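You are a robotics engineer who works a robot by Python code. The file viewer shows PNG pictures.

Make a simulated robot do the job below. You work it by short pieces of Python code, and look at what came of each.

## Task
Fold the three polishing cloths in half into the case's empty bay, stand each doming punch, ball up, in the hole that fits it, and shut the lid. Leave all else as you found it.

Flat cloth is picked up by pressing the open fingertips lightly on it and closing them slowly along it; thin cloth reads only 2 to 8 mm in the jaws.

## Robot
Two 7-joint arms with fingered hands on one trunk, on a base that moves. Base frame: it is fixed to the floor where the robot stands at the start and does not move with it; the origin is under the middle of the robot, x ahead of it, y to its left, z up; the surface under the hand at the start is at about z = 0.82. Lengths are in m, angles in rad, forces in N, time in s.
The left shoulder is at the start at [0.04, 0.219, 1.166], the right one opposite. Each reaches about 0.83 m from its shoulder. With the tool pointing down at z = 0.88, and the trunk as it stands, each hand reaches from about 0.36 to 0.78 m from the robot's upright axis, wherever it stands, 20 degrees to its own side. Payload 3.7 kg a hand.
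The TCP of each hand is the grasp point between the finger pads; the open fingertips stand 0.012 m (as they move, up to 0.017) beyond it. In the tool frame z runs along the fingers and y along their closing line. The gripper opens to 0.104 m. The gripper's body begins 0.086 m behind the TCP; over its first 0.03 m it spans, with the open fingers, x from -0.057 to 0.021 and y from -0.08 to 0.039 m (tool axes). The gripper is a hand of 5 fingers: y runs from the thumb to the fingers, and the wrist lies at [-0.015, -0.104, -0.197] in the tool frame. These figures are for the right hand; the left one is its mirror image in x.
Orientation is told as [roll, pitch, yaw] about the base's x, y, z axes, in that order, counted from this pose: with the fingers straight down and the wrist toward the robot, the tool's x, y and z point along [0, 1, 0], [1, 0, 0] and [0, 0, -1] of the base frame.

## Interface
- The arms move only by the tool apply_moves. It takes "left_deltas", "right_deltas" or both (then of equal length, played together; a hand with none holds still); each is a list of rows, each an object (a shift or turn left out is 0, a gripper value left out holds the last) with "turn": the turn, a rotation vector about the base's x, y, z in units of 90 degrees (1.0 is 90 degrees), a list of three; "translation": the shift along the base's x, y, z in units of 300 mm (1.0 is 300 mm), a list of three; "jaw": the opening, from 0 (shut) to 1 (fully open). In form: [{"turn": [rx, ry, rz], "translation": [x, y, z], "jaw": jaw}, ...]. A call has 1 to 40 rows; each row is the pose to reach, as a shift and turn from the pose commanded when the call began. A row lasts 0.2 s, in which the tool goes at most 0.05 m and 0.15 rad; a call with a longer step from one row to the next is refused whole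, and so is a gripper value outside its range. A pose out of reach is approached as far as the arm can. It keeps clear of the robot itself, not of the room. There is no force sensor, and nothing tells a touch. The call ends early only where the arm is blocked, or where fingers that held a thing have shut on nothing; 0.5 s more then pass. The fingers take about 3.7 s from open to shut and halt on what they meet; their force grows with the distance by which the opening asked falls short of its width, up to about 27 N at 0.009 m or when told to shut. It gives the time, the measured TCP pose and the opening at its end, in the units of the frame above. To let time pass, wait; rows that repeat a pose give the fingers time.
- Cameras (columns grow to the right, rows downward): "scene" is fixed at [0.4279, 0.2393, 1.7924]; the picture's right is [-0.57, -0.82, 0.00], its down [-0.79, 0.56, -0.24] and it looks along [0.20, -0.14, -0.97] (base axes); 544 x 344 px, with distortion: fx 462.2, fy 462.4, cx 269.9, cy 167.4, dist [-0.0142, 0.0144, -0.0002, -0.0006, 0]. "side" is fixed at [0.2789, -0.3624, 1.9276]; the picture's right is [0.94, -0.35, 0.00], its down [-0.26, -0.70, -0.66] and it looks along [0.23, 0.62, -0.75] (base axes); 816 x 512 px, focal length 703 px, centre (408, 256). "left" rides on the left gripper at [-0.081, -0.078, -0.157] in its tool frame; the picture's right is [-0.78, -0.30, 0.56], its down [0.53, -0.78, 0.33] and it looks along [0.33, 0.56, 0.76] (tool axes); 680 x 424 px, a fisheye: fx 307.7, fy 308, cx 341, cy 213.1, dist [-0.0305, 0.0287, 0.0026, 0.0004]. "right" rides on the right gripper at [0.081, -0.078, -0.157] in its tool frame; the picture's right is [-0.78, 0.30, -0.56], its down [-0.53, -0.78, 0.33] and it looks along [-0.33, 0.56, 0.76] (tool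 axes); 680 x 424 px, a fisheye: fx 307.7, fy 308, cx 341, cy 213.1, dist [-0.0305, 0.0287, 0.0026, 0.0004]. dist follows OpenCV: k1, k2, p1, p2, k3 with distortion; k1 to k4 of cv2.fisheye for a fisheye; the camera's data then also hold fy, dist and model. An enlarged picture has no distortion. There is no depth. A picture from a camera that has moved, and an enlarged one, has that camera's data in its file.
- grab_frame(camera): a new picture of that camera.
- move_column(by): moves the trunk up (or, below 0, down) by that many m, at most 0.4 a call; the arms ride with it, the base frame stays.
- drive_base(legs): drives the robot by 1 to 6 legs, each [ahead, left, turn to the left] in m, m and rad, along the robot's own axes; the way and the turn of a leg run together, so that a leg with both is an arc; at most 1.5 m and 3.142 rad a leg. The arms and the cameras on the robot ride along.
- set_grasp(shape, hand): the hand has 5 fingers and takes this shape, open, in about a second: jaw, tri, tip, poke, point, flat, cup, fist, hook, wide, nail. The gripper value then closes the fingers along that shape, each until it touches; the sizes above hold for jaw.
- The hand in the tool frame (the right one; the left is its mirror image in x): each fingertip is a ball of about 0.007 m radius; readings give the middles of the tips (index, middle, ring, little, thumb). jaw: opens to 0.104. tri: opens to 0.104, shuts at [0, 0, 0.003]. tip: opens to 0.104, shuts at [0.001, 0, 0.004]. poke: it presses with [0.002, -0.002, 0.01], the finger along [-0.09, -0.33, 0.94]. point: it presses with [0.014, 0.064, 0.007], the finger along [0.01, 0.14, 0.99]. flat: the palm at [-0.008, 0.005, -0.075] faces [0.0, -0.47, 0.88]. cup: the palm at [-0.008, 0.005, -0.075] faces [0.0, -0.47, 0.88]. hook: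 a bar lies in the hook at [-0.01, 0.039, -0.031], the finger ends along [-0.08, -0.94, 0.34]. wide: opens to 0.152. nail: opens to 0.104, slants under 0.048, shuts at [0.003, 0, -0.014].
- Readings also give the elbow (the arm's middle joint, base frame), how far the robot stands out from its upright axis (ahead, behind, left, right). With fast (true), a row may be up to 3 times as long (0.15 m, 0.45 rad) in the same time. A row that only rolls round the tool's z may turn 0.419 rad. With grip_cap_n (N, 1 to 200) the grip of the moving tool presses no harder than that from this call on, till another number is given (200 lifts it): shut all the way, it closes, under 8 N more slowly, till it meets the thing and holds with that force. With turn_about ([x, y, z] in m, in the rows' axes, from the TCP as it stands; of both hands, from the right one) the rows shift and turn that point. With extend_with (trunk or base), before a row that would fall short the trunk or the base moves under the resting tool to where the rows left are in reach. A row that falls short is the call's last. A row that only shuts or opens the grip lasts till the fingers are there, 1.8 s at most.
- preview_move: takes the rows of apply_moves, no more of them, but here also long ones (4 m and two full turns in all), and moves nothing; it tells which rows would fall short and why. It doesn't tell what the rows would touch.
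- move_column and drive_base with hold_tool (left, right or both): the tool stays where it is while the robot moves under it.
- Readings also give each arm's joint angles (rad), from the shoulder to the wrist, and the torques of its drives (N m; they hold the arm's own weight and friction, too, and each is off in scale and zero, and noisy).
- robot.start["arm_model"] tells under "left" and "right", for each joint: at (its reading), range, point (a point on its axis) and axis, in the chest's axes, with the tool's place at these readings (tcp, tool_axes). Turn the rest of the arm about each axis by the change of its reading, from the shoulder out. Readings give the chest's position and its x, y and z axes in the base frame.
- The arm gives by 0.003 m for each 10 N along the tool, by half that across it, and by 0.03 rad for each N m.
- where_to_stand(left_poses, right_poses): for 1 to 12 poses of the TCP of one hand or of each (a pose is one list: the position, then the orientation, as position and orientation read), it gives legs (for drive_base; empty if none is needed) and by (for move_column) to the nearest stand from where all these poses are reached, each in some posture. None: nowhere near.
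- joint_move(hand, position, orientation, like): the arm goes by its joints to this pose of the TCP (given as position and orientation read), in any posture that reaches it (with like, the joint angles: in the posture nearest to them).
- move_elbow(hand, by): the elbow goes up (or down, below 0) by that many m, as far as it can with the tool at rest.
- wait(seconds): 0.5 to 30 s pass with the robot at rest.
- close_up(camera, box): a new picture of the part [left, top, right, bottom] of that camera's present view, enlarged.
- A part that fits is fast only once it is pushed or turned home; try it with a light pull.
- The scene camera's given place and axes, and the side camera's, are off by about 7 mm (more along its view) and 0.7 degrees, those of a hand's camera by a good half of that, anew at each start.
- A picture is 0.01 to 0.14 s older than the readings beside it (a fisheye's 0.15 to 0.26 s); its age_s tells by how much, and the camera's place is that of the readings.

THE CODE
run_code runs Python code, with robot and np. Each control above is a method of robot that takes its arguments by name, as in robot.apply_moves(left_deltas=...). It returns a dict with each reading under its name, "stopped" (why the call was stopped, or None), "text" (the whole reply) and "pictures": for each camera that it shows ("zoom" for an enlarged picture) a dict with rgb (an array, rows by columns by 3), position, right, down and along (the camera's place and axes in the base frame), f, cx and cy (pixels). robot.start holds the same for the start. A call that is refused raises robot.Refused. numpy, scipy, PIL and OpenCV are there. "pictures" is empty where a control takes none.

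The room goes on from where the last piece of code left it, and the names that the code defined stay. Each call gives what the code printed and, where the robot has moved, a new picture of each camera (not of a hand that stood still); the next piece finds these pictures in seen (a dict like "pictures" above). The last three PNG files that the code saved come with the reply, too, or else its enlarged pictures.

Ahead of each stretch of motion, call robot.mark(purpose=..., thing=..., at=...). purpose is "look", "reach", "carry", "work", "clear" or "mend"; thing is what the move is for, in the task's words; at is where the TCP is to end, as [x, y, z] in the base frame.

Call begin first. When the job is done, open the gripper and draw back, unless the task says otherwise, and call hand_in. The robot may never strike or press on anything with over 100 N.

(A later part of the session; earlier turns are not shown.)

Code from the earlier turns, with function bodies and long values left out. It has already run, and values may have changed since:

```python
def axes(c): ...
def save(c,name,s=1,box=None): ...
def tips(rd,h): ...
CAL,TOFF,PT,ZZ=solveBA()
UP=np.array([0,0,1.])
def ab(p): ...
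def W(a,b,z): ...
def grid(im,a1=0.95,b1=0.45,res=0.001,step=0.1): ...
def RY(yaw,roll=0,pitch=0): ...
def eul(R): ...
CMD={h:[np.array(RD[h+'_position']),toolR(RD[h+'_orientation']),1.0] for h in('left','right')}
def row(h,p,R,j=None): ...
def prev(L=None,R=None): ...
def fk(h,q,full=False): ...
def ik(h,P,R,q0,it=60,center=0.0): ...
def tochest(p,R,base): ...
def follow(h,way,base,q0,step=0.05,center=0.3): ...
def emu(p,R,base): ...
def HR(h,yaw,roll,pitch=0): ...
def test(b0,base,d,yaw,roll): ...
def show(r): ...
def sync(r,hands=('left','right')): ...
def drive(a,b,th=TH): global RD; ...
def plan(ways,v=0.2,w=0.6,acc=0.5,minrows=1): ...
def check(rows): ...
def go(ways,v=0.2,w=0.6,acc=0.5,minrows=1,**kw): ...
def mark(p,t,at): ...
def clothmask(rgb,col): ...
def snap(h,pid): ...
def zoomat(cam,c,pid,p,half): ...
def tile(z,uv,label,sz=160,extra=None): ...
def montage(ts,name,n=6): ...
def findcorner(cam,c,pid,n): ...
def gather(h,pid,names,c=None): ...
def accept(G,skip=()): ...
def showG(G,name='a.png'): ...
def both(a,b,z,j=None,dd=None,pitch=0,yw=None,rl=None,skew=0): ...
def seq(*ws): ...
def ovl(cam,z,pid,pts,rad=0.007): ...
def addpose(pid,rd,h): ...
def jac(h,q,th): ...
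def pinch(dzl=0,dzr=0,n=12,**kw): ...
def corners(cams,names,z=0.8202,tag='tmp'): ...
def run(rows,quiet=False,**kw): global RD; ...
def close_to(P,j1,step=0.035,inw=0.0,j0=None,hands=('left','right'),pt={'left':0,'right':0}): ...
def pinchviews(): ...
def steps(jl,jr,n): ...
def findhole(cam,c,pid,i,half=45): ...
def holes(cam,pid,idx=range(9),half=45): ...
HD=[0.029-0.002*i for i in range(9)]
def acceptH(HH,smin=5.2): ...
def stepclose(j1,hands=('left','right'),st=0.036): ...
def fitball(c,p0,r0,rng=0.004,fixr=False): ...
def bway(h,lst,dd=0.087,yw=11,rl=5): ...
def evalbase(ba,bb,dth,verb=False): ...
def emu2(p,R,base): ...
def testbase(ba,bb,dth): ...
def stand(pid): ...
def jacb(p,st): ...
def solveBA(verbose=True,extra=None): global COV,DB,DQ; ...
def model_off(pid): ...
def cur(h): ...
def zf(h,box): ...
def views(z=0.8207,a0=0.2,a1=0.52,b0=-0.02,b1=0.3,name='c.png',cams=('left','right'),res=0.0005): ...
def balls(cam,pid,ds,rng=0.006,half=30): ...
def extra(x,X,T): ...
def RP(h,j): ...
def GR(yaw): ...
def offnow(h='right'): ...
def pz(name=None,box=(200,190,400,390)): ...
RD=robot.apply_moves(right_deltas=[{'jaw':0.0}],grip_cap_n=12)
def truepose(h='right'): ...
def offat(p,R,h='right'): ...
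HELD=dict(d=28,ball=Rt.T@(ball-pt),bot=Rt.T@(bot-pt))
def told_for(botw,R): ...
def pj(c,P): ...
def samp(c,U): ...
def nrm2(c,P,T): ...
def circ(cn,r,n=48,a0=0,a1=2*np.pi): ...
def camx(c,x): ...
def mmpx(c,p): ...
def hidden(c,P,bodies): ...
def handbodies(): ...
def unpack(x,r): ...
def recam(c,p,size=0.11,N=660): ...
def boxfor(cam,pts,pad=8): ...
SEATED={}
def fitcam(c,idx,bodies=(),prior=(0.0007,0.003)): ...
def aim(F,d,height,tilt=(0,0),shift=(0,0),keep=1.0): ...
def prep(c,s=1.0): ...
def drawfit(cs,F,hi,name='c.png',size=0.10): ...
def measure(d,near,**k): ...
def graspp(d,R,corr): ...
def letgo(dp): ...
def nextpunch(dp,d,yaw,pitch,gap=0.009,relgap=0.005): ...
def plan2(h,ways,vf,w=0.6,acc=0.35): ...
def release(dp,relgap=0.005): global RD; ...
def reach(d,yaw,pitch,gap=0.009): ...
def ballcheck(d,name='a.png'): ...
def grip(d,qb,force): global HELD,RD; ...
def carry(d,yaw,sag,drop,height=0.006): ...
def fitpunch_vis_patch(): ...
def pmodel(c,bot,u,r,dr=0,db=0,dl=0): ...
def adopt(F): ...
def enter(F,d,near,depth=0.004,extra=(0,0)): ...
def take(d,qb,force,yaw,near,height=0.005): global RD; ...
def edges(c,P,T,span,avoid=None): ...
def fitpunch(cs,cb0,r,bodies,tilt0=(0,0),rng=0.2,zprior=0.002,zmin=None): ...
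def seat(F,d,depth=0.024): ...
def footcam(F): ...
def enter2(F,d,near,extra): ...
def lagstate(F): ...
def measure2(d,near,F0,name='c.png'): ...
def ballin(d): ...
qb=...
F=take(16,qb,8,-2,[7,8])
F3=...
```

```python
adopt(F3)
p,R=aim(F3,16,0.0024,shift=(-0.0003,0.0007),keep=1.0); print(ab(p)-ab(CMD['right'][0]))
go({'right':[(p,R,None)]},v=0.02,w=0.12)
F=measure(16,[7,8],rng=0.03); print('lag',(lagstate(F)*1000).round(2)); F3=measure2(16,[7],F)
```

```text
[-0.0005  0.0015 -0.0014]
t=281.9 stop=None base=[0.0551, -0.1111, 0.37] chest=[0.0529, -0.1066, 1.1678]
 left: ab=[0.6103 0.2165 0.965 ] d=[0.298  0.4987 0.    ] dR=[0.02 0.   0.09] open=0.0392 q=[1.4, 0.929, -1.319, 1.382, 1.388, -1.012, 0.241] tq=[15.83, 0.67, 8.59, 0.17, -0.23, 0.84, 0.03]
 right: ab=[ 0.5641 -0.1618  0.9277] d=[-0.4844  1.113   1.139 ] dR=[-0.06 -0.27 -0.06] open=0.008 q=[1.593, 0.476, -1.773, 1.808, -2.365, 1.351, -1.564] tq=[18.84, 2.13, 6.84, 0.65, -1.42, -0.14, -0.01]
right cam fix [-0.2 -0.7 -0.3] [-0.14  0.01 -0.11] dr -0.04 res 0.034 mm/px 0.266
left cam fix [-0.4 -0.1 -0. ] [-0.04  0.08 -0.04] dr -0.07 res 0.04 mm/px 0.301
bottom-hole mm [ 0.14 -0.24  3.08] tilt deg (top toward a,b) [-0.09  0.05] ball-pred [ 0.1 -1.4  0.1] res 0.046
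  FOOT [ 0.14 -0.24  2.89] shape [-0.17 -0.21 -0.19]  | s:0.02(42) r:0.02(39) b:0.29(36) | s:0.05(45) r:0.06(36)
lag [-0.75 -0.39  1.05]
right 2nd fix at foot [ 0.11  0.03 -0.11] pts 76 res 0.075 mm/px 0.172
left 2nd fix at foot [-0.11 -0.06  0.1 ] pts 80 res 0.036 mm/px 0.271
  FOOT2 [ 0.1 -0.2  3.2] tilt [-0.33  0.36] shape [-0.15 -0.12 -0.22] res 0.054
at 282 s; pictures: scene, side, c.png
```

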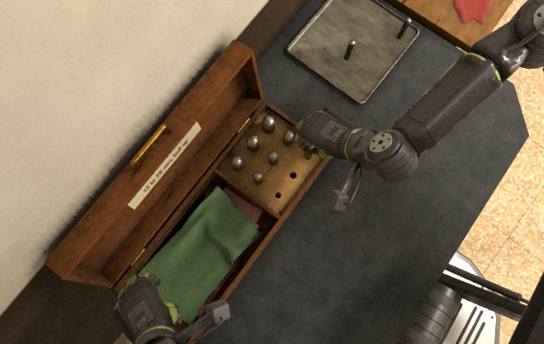

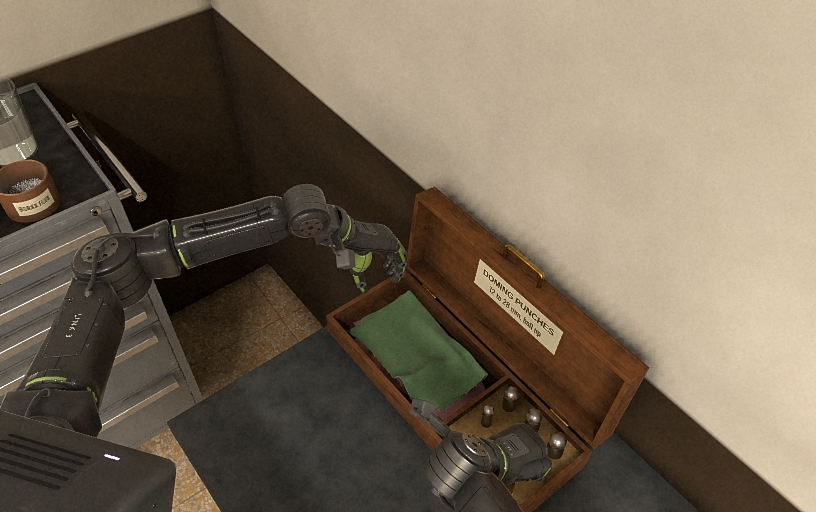

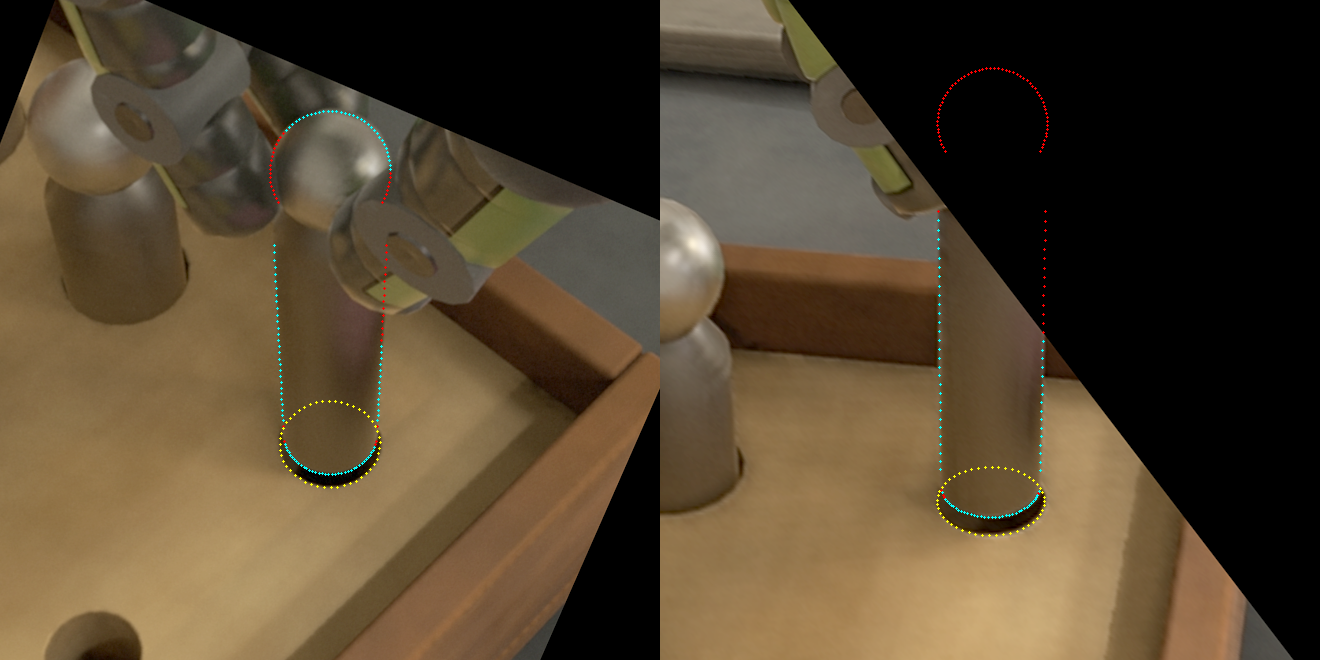

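```python
F=enter2(F,16,[7,8],(0.0,0.0)); print('lag after',(lagstate(F)*1000).round(2))
```

```text
t=283.7 stop=None base=[0.0551, -0.1111, 0.37] chest=[0.0529, -0.1067, 1.1678]
 left: ab=[0.6103 0.2164 0.965 ] d=[0.2674 0.4035 0.    ] dR=[0.02 0.   0.09] open=0.0392 q=[1.4, 0.929, -1.319, 1.382, 1.388, -1.012, 0.241] tq=[15.72, 0.71, 8.61, 0.04, -0.23, 0.85, 0.0]
 right: ab=[ 0.5644 -0.1619  0.9203] d=[-0.0577  0.7814  0.6262] dR=[-0.06 -0.27 -0.06] open=0.008 q=[1.581, 0.475, -1.78, 1.803, -2.381, 1.344, -1.555] tq=[17.88, 1.3, 6.73, 0.03, -1.44, -0.23, 0.04]
[[0.0084, 0.0083, 0.0032], [-0.0086, 0.0109, 0.004]] [0.0004, -0.0124, 0.0036]
right cam fix [-0.4 -0.7  0.3] [-0.18  0.   -0.06] dr -0.05 res 0.032 mm/px 0.268
left cam fix [-0.3  0.  -0. ] [-0.03  0.07 -0.06] dr -0.07 res 0.034 mm/px 0.313
bottom-hole mm [ 0.13 -0.57 -3.56] tilt deg (top toward a,b) [-0.19  0.29] ball-pred [-0.4  0.   0.8] res 0.089
  FOOT [ 0.13 -0.57 -3.76] shape [-0.18 -0.21 -0.2 ]  | s:0.04(36) b:0.34(36) | s:0.08(40)
foot if rigid [ 0.06 -0.53 -3.83] surplus over the command [ 0.06 -0.53  0.17]
lag after [-0.53 -0.79  1.18]
at 284 s; pictures: scene, right, side, c.png
```

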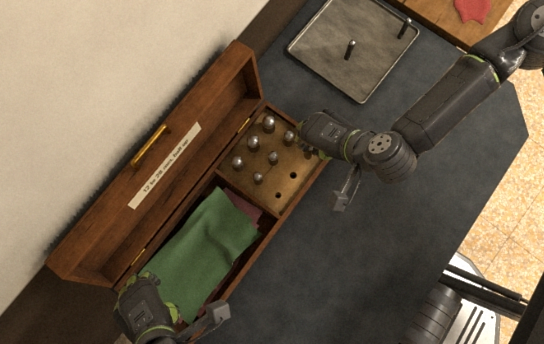

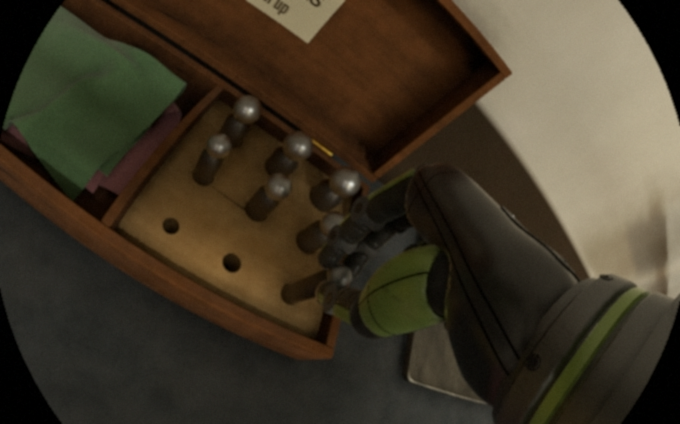

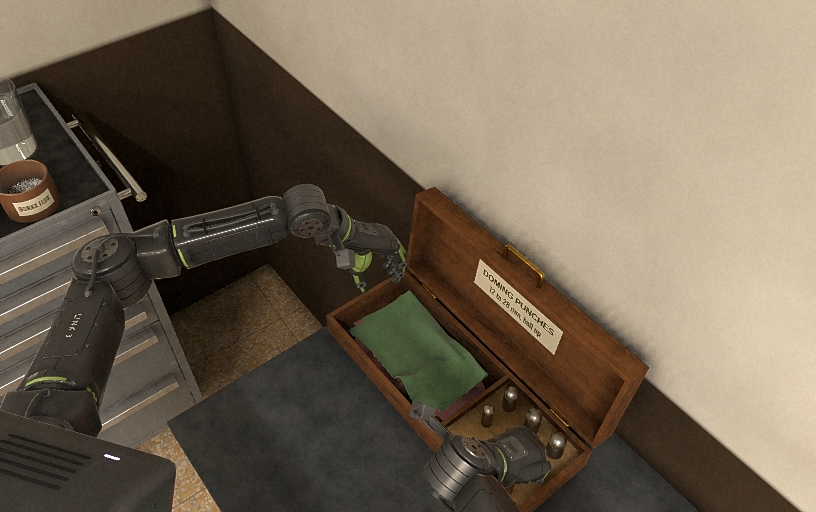

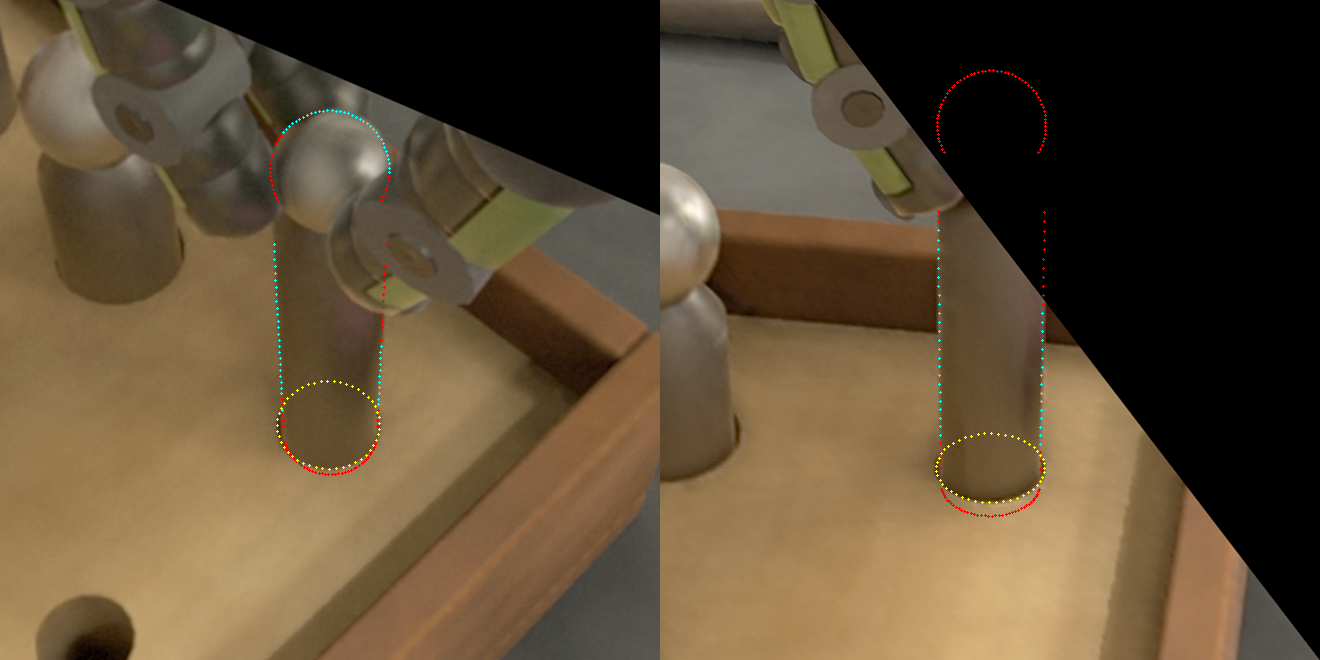

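```python
seat(F,16,depth=0.0235)
if not RD['stopped'] and RD['right_opening']>0.006:
    release(16)
    reach(14,-8,-4,gap=0.008); GP=-4; qb=ballcheck(14)
```

```text
seat None 0.008 [0.2 1.2 0.6] 17.89
released None 0.0212
t=290.7 stop=None base=[0.0551, -0.1111, 0.37] chest=[0.0532, -0.1078, 1.1684]
 left: ab=[0.6108 0.2156 0.9652] d=[ 0.7505 -0.3818  0.2   ] dR=[0.07 0.01 0.09] open=0.0392 q=[1.377, 0.923, -1.286, 1.381, 1.374, -1.023, 0.237] tq=[15.95, 0.87, 8.6, 0.17, -0.24, 0.84, 0.01]
 right: ab=[ 0.6347 -0.4174  0.8953] d=[-0.1642  0.7982  1.1332] dR=[-0.1  -0.09  0.22] open=0.0212 q=[1.545, 0.967, -1.799, 1.569, -2.241, 0.887, -2.033] tq=[16.0, 2.35, 6.41, 0.7, -0.99, -0.45, 0.03]
[[0.0089, 0.0168, 0.0036], [-0.0088, 0.0178, 0.0041]] [0.0001, -0.0192, 0.0032]
ball vs map [ 1.1 -0.8  0. ] in tool [-2.5  1.5  4.1] want [-1.6  0.9  3.5] s 4.5
at 291 s; pictures: scene, right, side, a.png
```

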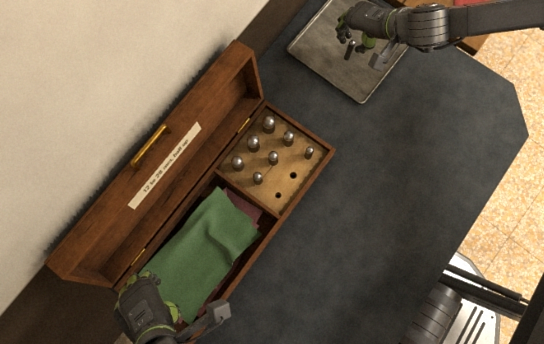

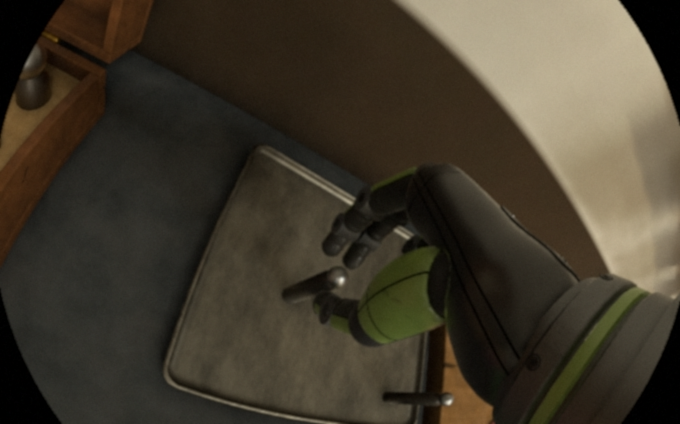

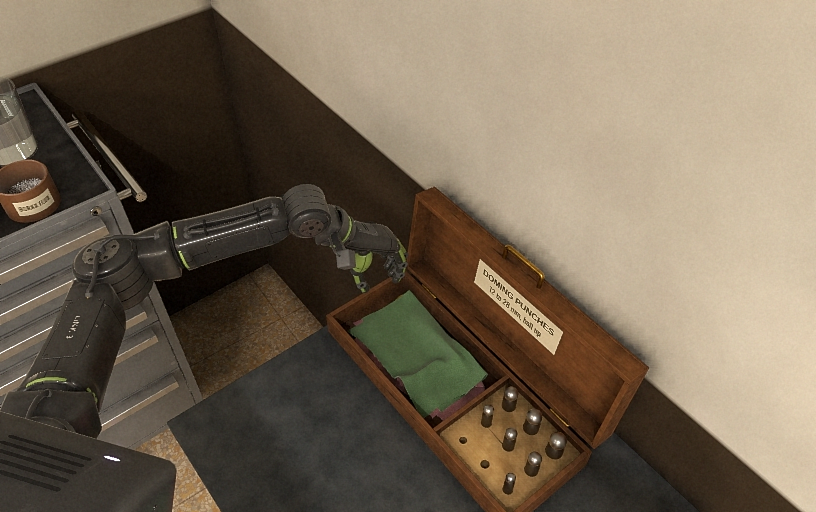

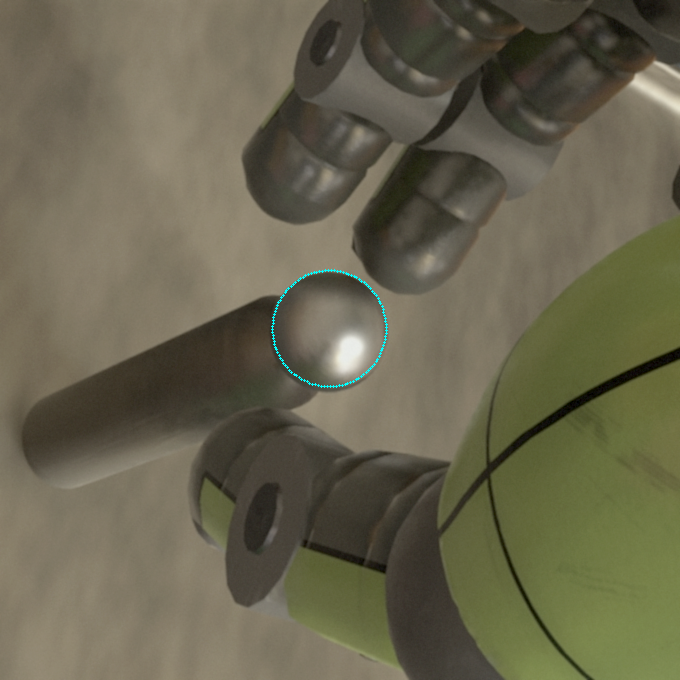

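```python
def grip(d,qb,force,shift=None):
    global RD,HELD
    pt,Rt=truepose(); bot=qb.copy(); bot[2]=0.8234+0.0002; rows=[]
    if shift is not None:
        s=Rt@np.array(shift); pt=pt+s; p=CMD['right'][0]+s; R=CMD['right'][1]; j=CMD['right'][2]
        rows=[row('right',p,R,j-0.03),row('right',p,R,0.0)]; CMD['right'][0]=p
    RD=robot.apply_moves(right_deltas=rows or [{'jaw':0.0}],grip_cap_n=force); CMD['right'][2]=0.0
    HELD=dict(d=d,ball=Rt.T@(qb-pt),bot=Rt.T@(bot-pt),Rt=Rt)
    print('grip',RD['stopped'],RD['time'],RD['right_opening'],RD['right_fingertips'][:2],RD['right_fingertips'][4])
def take(d,qb,force,yaw,near,height=0.0055,shift=None):
    global RD
    grip(d,qb,force,shift)
    if RD['stopped'] or RD['right_opening']<0.002: print('check grip'); return None
    if RD['right_opening']>d/1000-0.0058:
        RD=robot.wait(seconds=0.6); print('settled',RD['right_opening'])
    carry(d,yaw,0.0,0.0,height)
    return measure(d,near,rng=0.12)
F=take(14,qb,8,0,[8],shift=(-0.0015,0.0003,0.0004))
if F is not None:
    print('lag',(lagstate(F)*1000).round(2)); F3=measure2(14,[8],F)
```

```text
grip None 292.4 0.0072 [[0.0084, 0.0076, 0.0044], [-0.0097, 0.0106, 0.0032]] [0.0004, -0.0121, 0.0029]
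t=297.2 stop=None base=[0.0551, -0.1111, 0.37] chest=[0.0531, -0.1063, 1.1677]
 left: ab=[0.6106 0.2165 0.9648] d=[ 0.6142  0.5022 -0.2   ] dR=[0.02 0.   0.09] open=0.0392 q=[1.379, 0.925, -1.286, 1.382, 1.372, -1.026, 0.239] tq=[15.88, 0.82, 8.65, 0.2, -0.23, 0.85, 0.01]
 right: ab=[ 0.5644 -0.1103  0.931 ] d=[-0.118   1.405   0.3054] dR=[ 0.11  0.02 -0.09] open=0.0064 q=[1.602, 0.347, -1.758, 1.702, -2.297, 1.328, -1.573] tq=[17.91, 2.59, 6.21, 0.24, -1.4, -0.27, -0.03]
[[0.0083, 0.0056, 0.0035], [-0.0093, 0.0094, 0.004]] [-0.0003, -0.0099, 0.002]
right cam fix [-0.1 -0.1 -0.1] [-0.03  0.02 -0.02] dr -0.02 res 0.026 mm/px 0.168
left cam fix [-0.2 -0.  -0. ] [-0.01  0.07 -0.06] dr -0.08 res 0.031 mm/px 0.339
bottom-hole mm [0.03 3.73 6.69] tilt deg (top toward a,b) [ 0.37 -3.81] ball-pred [ 0.3 -1.8  1.6] res 0.042
  FOOT [0.02 3.75 6.4 ] shape [-0.07 -0.16 -0.29]  | s:0.03(44) r:0.04(32) b:0.07(26) | s:0.07(55) r:0.03(32) b:0.11(10)
lag [-0.34  1.28  0.25]
right 2nd fix at foot [ 0.1  -0.02 -0.02] pts 71 res 0.043 mm/px 0.167
left 2nd fix at foot [ 0.01 -0.01  0.08] pts 80 res 0.048 mm/px 0.338
  FOOT2 [0.05 3.8  6.56] tilt [ 0.33 -3.69] shape [-0.08 -0.14 -0.31] res 0.039
at 297 s; pictures: scene, right, side, c.png
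```

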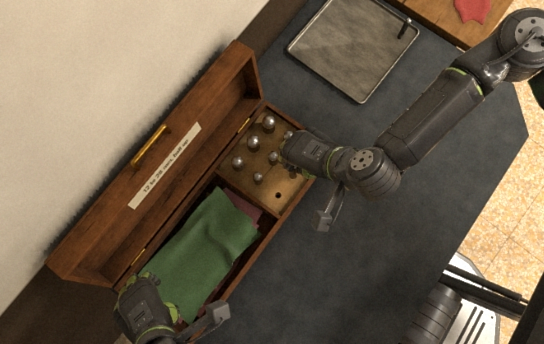

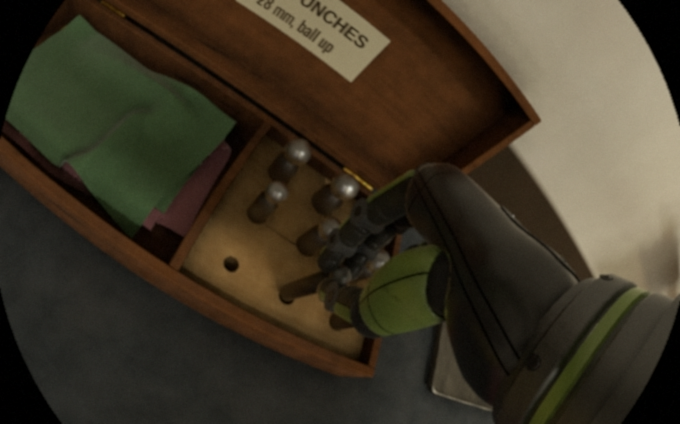

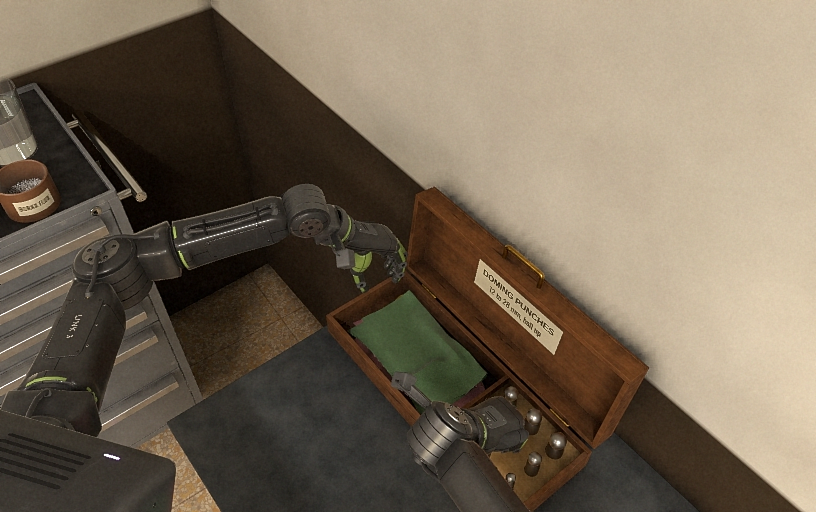

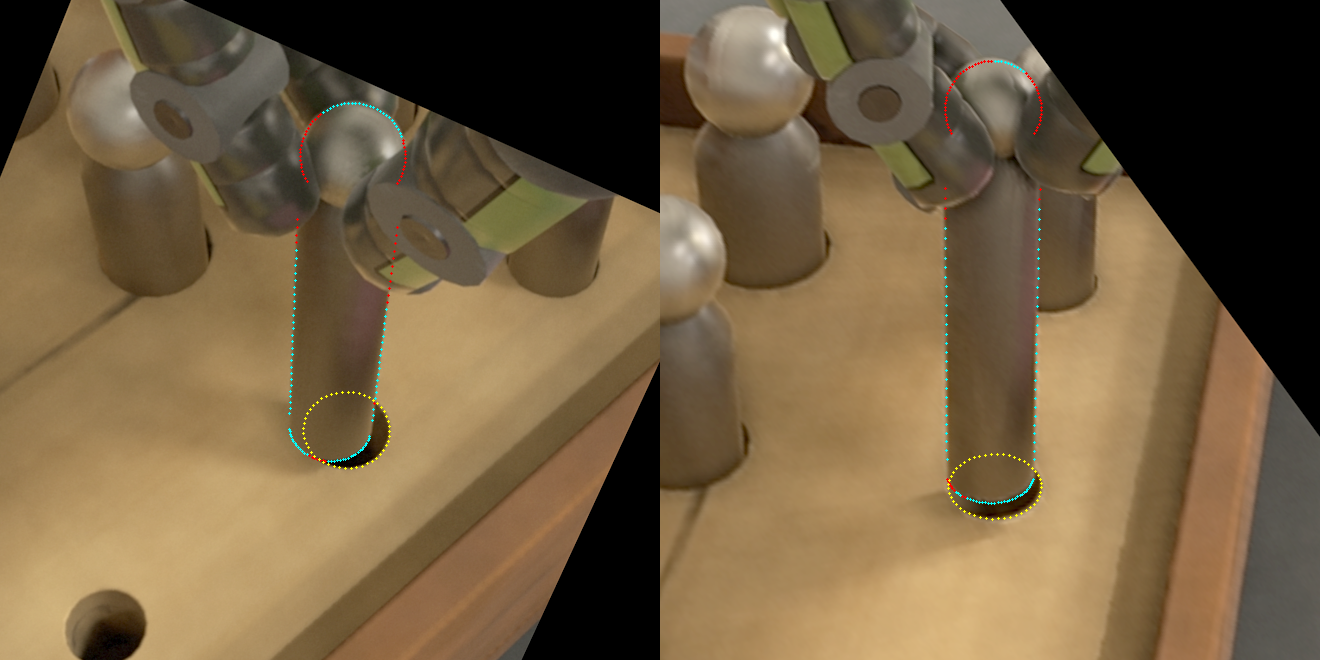

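```python
adopt(F3)
p,R=aim(F3,14,0.0022,shift=(0.0001,0.0014),keep=1.0); print(ab(p)-ab(CMD['right'][0]))
go({'right':[(p,R,None)]},v=0.02,w=0.14); print(RD['right_fingertips'][:2],RD['right_fingertips'][4])
F=measure(14,[8],rng=0.03); print('lag',(lagstate(F)*1000).round(2)); F3=measure2(14,[8],F)
```

```text
[-0.0003  0.0021 -0.0045]
t=298.5 stop=None base=[0.0551, -0.1111, 0.37] chest=[0.0531, -0.1062, 1.1677]
 left: ab=[0.6106 0.2164 0.9648] d=[ 0.5836  0.407  -0.2   ] dR=[0.02 0.   0.09] open=0.0392 q=[1.379, 0.925, -1.286, 1.382, 1.372, -1.026, 0.239] tq=[15.99, 0.66, 8.53, 0.21, -0.24, 0.84, 0.03]
 right: ab=[ 0.5632 -0.1088  0.9265] d=[-0.9593  0.8517  0.3348] dR=[-0.14 -0.02  0.02] open=0.0048 q=[1.609, 0.302, -1.782, 1.676, -2.297, 1.372, -1.587] tq=[19.3, 1.83, 6.59, -0.83, -1.52, -0.12, 0.04]
[[0.0094, 0.0061, 0.0041], [-0.0092, 0.0101, 0.0034]] [-0.0011, -0.0103, 0.0033]
right cam fix [-0.2 -0.4 -0. ] [-0.1   0.02 -0.05] dr -0.03 res 0.025 mm/px 0.171
left cam fix [-0.2  0.  -0.1] [ 0.01  0.07 -0.05] dr -0.09 res 0.023 mm/px 0.341
bottom-hole mm [-0.49 -1.85  2.42] tilt deg (top toward a,b) [-0.52  1.59] ball-pred [-0.5 -0.8 -0.1] res 0.057
  FOOT [-0.48 -1.86  2.08] shape [-0.11 -0.21 -0.34]  | s:0.03(41) r:0.03(35) b:0.14(34) | s:0.09(51) r:0.03(37) b:0.28(17)
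lag [-1.48 -0.13  0.38]
right 2nd fix at foot [-0.13 -0.09  0.21] pts 78 res 0.068 mm/px 0.168
left 2nd fix at foot [-0.13 -0.02  0.1 ] pts 81 res 0.048 mm/px 0.34
  FOOT2 [-0.55 -2.1   2.01] tilt [-0.48  1.57] shape [-0.1 -0.2 -0.4] res 0.052
at 298 s; pictures: scene, right, side, c.png
```

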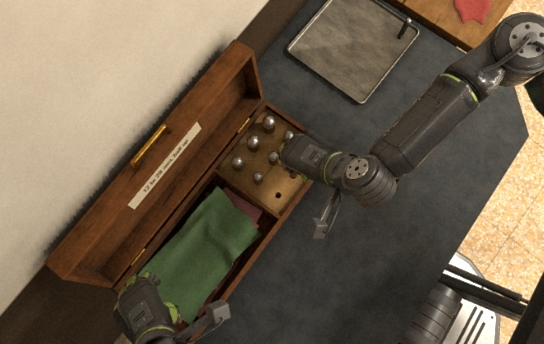

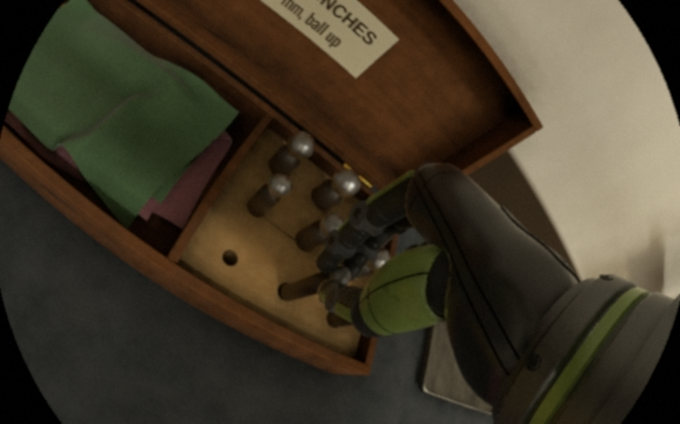

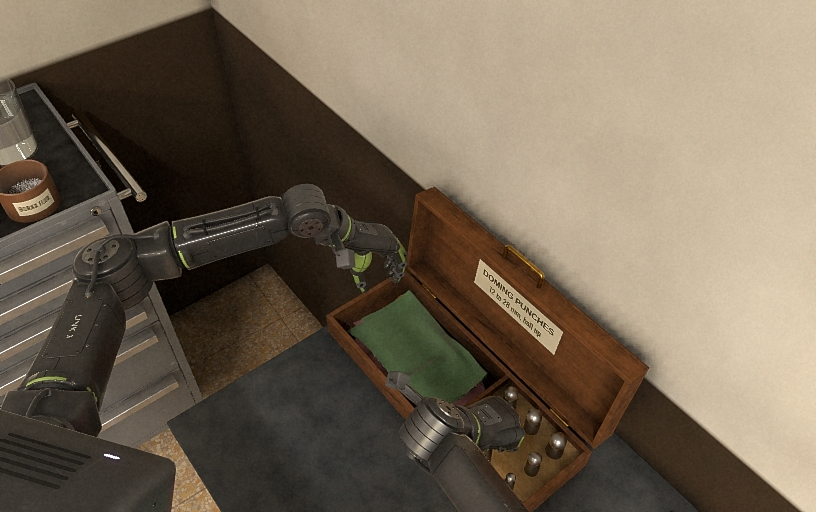

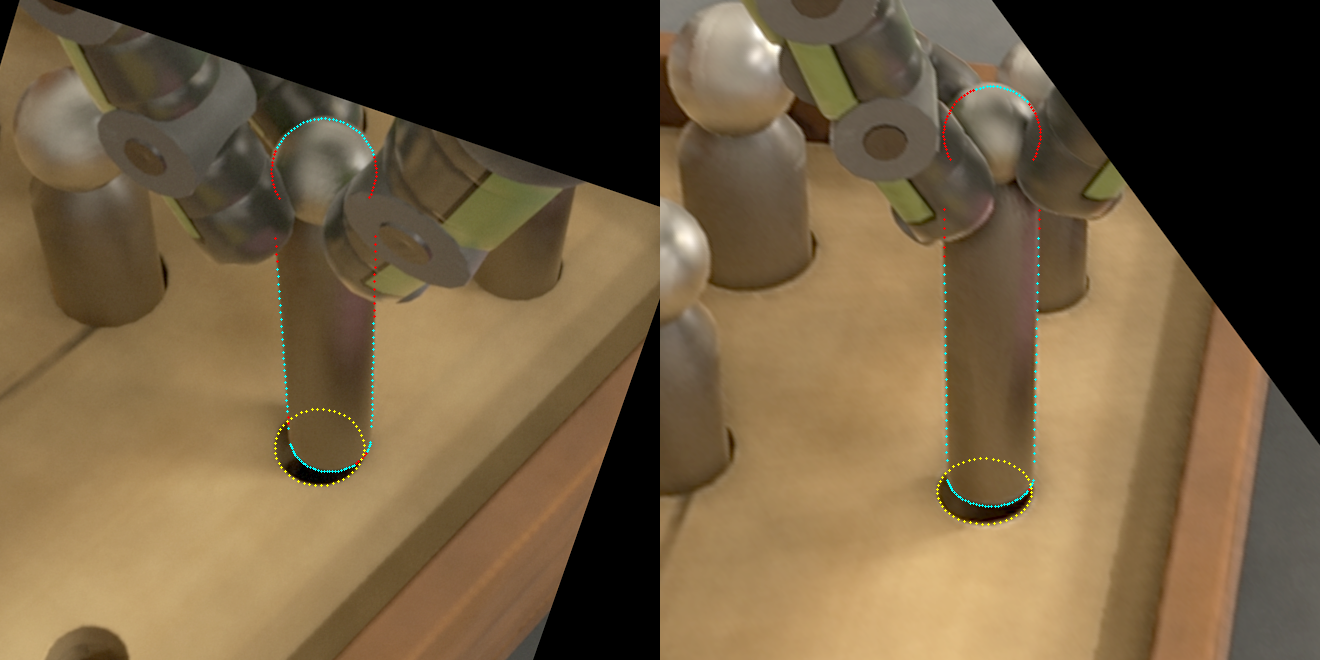

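```python
adopt(F3)
p,R=aim(F3,14,0.0021,tilt=(-0.3,0.5),shift=(-0.0003,0.0002),keep=1.0); print(ab(p)-ab(CMD['right'][0]))
go({'right':[(p,R,None)]},v=0.01,w=0.1); print(RD['right_fingertips'][:2],RD['right_fingertips'][4])
F=measure(14,[8],rng=0.04); print('lag',(lagstate(F)*1000).round(2)); F3=measure2(14,[8],F)
```

```text
[0.0005 0.001  0.0002]
t=299.1 stop=None base=[0.0551, -0.1111, 0.37] chest=[0.0531, -0.1063, 1.1677]
 left: ab=[0.6106 0.2163 0.9649] d=[ 0.6483  0.2812 -0.1   ] dR=[0.02 0.   0.09] open=0.0392 q=[1.379, 0.925, -1.286, 1.382, 1.372, -1.026, 0.239] tq=[15.73, 0.82, 8.56, 0.16, -0.23, 0.86, -0.01]
 right: ab=[ 0.5637 -0.1078  0.9266] d=[-0.8996  0.8458  0.2025] dR=[-0.1  -0.3  -0.02] open=0.0048 q=[1.606, 0.309, -1.777, 1.679, -2.302, 1.361, -1.578] tq=[18.57, 2.68, 6.91, 0.16, -1.5, -0.27, 0.04]
[[0.0094, 0.0061, 0.0041], [-0.0092, 0.0101, 0.0034]] [-0.0011, -0.0103, 0.0033]
right cam fix [-0.2 -1.1  0.1] [-0.25 -0.05 -0.11] dr -0.01 res 0.025 mm/px 0.17
left cam fix [-0.2 -0.  -0. ] [-0.01  0.07 -0.06] dr -0.09 res 0.035 mm/px 0.343
bottom-hole mm [ 0.52 -1.4   2.27] tilt deg (top toward a,b) [-0.26  0.66] ball-pred [ 0.8 -1.4 -0.1] res 0.03
  FOOT [ 0.52 -1.4   2.02] shape [-0.09 -0.21 -0.25]  | s:0.02(42) r:0.02(36) b:0.12(26) | s:0.04(50) r:0.03(35) b:0.03(17)
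lag [-1.02 -1.6   0.74]
right 2nd fix at foot [ 0.08 -0.1   0.22] pts 81 res 0.091 mm/px 0.168
left 2nd fix at foot [-0.11 -0.03  0.11] pts 81 res 0.051 mm/px 0.343
  FOOT2 [ 0.54 -1.5   2.18] tilt [-0.41  0.93] shape [-0.11 -0.11 -0.23] res 0.049
at 299 s; pictures: scene, side, c.png
```

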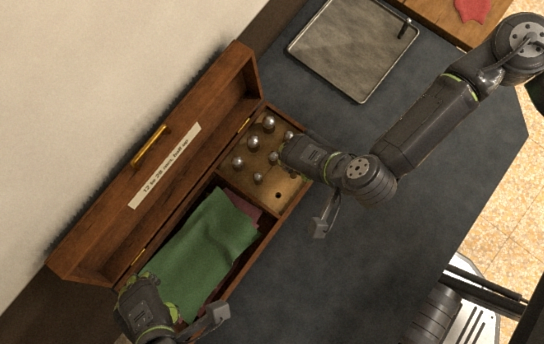

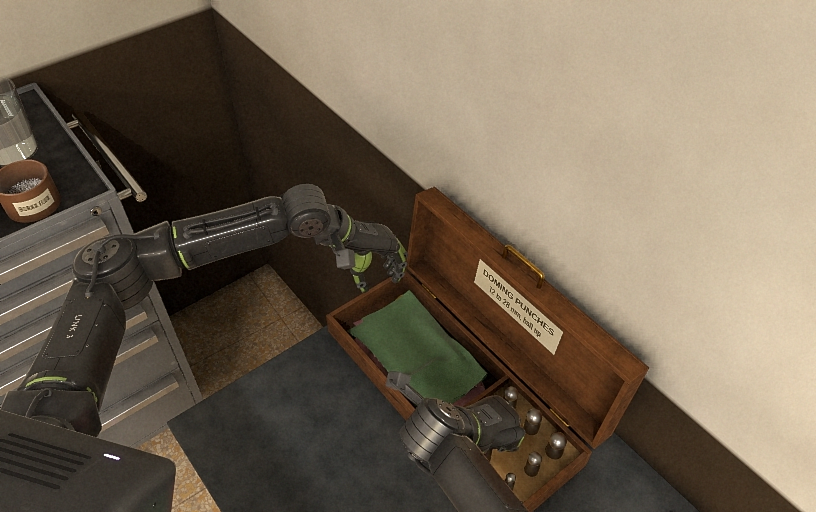

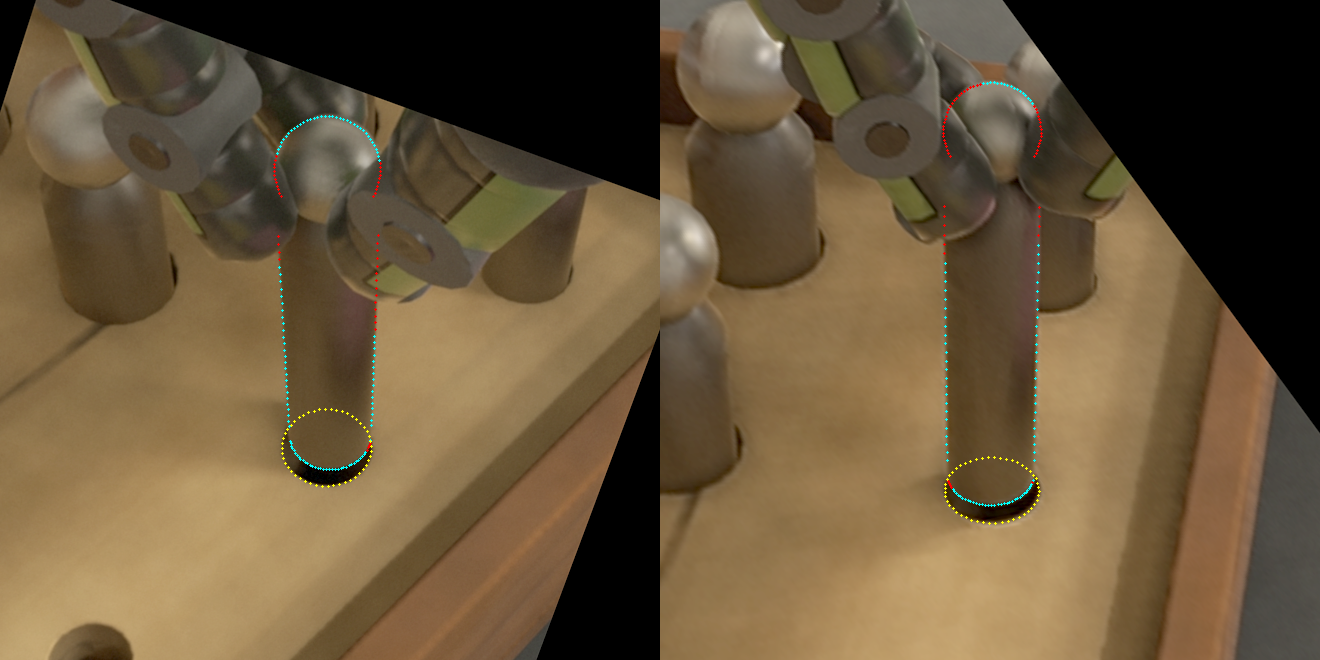

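```python
def rigid(F0,d,near):
    "foot by the right camera alone, the punch taken as fixed in the hand"
    fc=footcam(F0); r=d/2000; pt,Rt=truepose(); cb0=pt+Rt@HELD['ball']; b0=pt+Rt@HELD['bot']
    pts=list(circ(cb0,r*1.2,8)[0])+[cb0+UP*r*1.2]+list(circ(b0,r+0.008,8)[0])+[p for i in near for p in circ(PT[f'h{i}'],HD[i]/2,8)[0]]
    sb=[(PT[f'h{(28-k)//2}'],PT[f'h{(28-k)//2}']+UP*(0.05-k/2000),k/2000+0.002) for k in SEATED]
    c=fitcam(prep(zf('right',boxfor('right',pts,6))),near,handbodies()+sb+[(b0,cb0,r+0.006)])
    G=dict(F0); G['cs']=[c]+F0['cs'][1:]; G['bot']=c['position']+axes(c).T@fc; G['ball']=F0['ball']+G['bot']-F0['bot']; G['err']=ab(G['bot']-PT[f'h{(28-d)//2}'])
    print('rigid foot',(G['err']*1000).round(2),'lag',(lagstate(G)*1000).round(2)); return G
adopt(F); Fh=F
p=CMD['right'][0]
go({'right':[(p+W(-0.0009,0.0009,-0.0013),None,None)]},v=0.005)
G=rigid(Fh,14,[8]); c=G['cs'][0]
v=recam(c,PT['h7'],0.04); c2=zf('left',boxfor('left',list(circ(PT['h7'],0.02,8)[0]),2)); v2=recam(c2,PT['h7'],0.04)
save(np.clip(255*(np.hstack([v['rgb'],v2['rgb']])/255.)**0.65,0,255).astype('u1'),'c.png')
```

```text
t=300.1 stop=None base=[0.0551, -0.1111, 0.37] chest=[0.0531, -0.1062, 1.1677]
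 left: ab=[0.6107 0.2164 0.9649] d=[ 0.6788  0.3764 -0.1   ] dR=[0.02 0.   0.09] open=0.0392 q=[1.379, 0.925, -1.286, 1.382, 1.372, -1.026, 0.239] tq=[15.81, 0.97, 8.57, 0.25, -0.24, 0.85, 0.01]
 right: ab=[ 0.5627 -0.1069  0.9261] d=[-0.9894  0.7887  1.0025] dR=[ 0.01 -0.27 -0.01] open=0.0044 q=[1.604, 0.307, -1.777, 1.681, -2.304, 1.361, -1.574] tq=[18.17, 1.64, 6.48, -0.03, -1.44, -0.12, 0.1]
rigid foot [0.82 0.28 1.8 ] lag [ 0.15 -0.93  1.86]
at 300 s; pictures: scene, side, c.png
```

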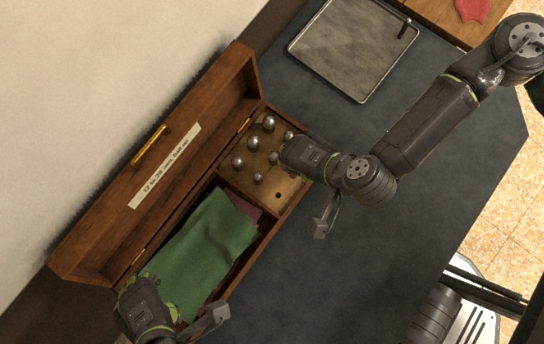

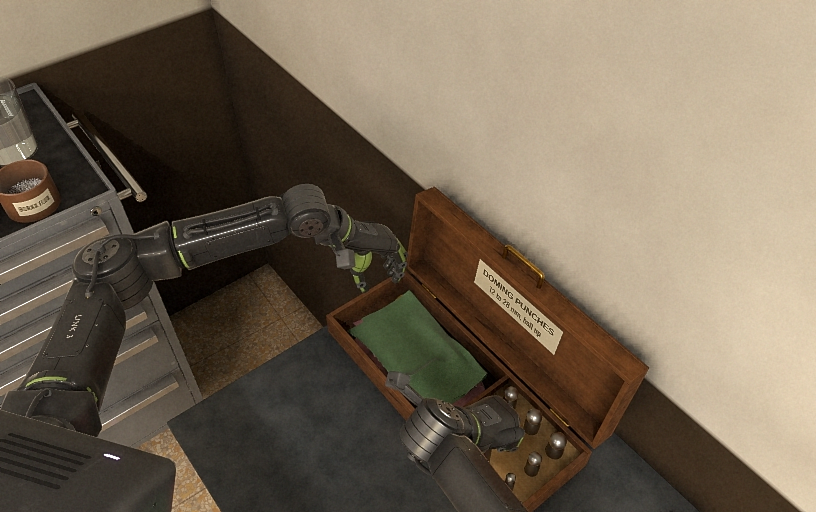

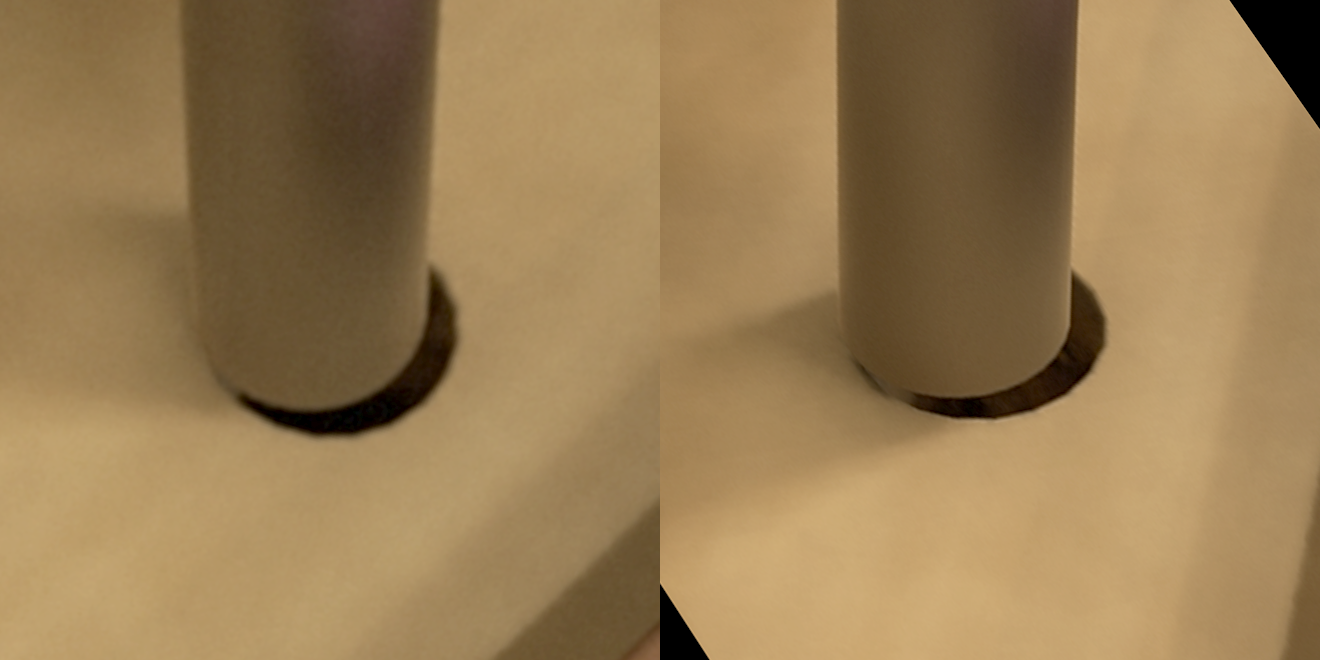

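```python
F=measure(14,[8],rng=0.04); print('lag',(lagstate(F)*1000).round(2)); F3=measure2(14,[8],F); print(RD['right_fingertips'])
```

```text
right cam fix [ 0.4 -0.8  0.3] [-0.15 -0.18 -0.06] dr 0.01 res 0.028 mm/px 0.17
left cam fix [-0.2 -0.  -0. ] [-0.01  0.07 -0.06] dr -0.09 res 0.03 mm/px 0.343
bottom-hole mm [1.38 0.36 1.44] tilt deg (top toward a,b) [-0.61  0.33] ball-pred [ 1.4  0.5 -0.3] res 0.045
  FOOT [1.38 0.36 1.39] shape [-0.07 -0.19 -0.05]  | s:0.03(40) r:0.03(33) b:0.08(18) | s:0.07(50) r:0.10(34) b:0.04(14)
lag [ 0.15 -0.94  1.86]
right 2nd fix at foot [ 0.18 -0.01 -0.18] pts 74 res 0.069 mm/px 0.166
left 2nd fix at foot [ 0.05 -0.01  0.03] pts 67 res 0.035 mm/px 0.346
  FOOT2 [1.41 0.6  1.66] tilt [-0.69  0.37] shape [-0.08 -0.23 -0.03] res 0.041
[[0.0094, 0.0061, 0.0041], [-0.0092, 0.0101, 0.0034], [-0.0248, -0.0038, -0.0661], [-0.0373, -0.006, -0.0698], [-0.0008, -0.0096, 0.0029]]
at 300 s; pictures: c.png
```

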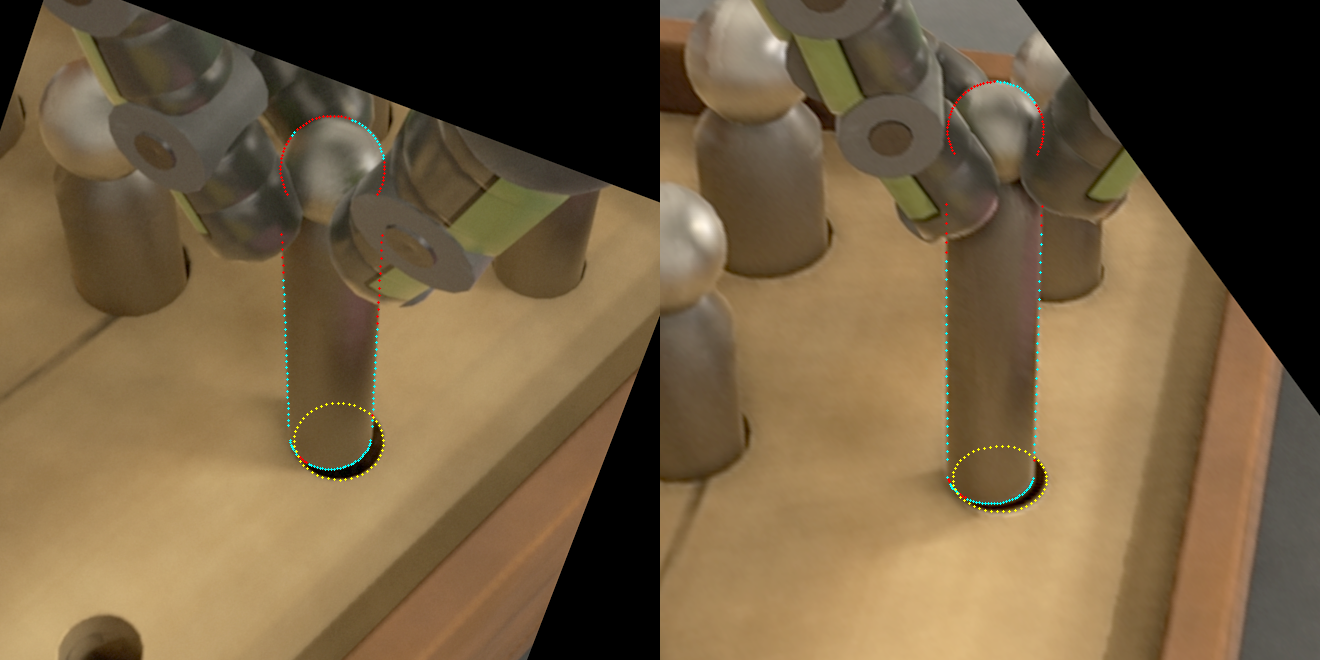

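```python
F['err']=np.array([0.00145,0.00045,0.0015])
F=enter2(F,14,[8],(0.00035,-0.00005)); print('lag after',(lagstate(F)*1000).round(2))
```

```text
t=301.4 stop=None base=[0.0551, -0.1111, 0.37] chest=[0.0531, -0.1062, 1.1677]
 left: ab=[0.6107 0.2165 0.9648] d=[ 0.7094  0.4716 -0.2   ] dR=[0.02 0.   0.09] open=0.0392 q=[1.379, 0.925, -1.286, 1.382, 1.372, -1.026, 0.239] tq=[15.79, 0.9, 8.54, 0.3, -0.26, 0.83, 0.03]
 right: ab=[ 0.5619 -0.1074  0.9202] d=[-0.7698  0.8362  0.6025] dR=[-0.1  -0.3  -0.02] open=0.0044 q=[1.593, 0.307, -1.784, 1.684, -2.316, 1.358, -1.566] tq=[18.27, 2.37, 6.52, -0.17, -1.41, -0.13, 0.02]
[[0.0094, 0.0061, 0.0041], [-0.0092, 0.0101, 0.0034]] [-0.0008, -0.0096, 0.0029]
right cam fix [ 0.4 -0.5  0.2] [-0.08 -0.14 -0.03] dr -0.02 res 0.023 mm/px 0.166
left cam fix [-0.2 -0.  -0. ] [-0.01  0.07 -0.06] dr -0.08 res 0.032 mm/px 0.355
bottom-hole mm [ 0.31  0.4  -3.53] tilt deg (top toward a,b) [-1.36  0.97] ball-pred [-1.1  1.3  0.9] res 0.055
  FOOT [ 0.32  0.39 -3.73] shape [-0.11 -0.23 -0.2 ]  | s:0.04(32) b:0.12(32) | s:0.04(43) b:0.16(15)
foot if rigid [ 0.31  0.24 -4.89] surplus over the command [-0.04  0.29 -0.89]
lag after [ 0.29 -0.42  1.26]
at 301 s; pictures: scene, right, side, c.png
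```

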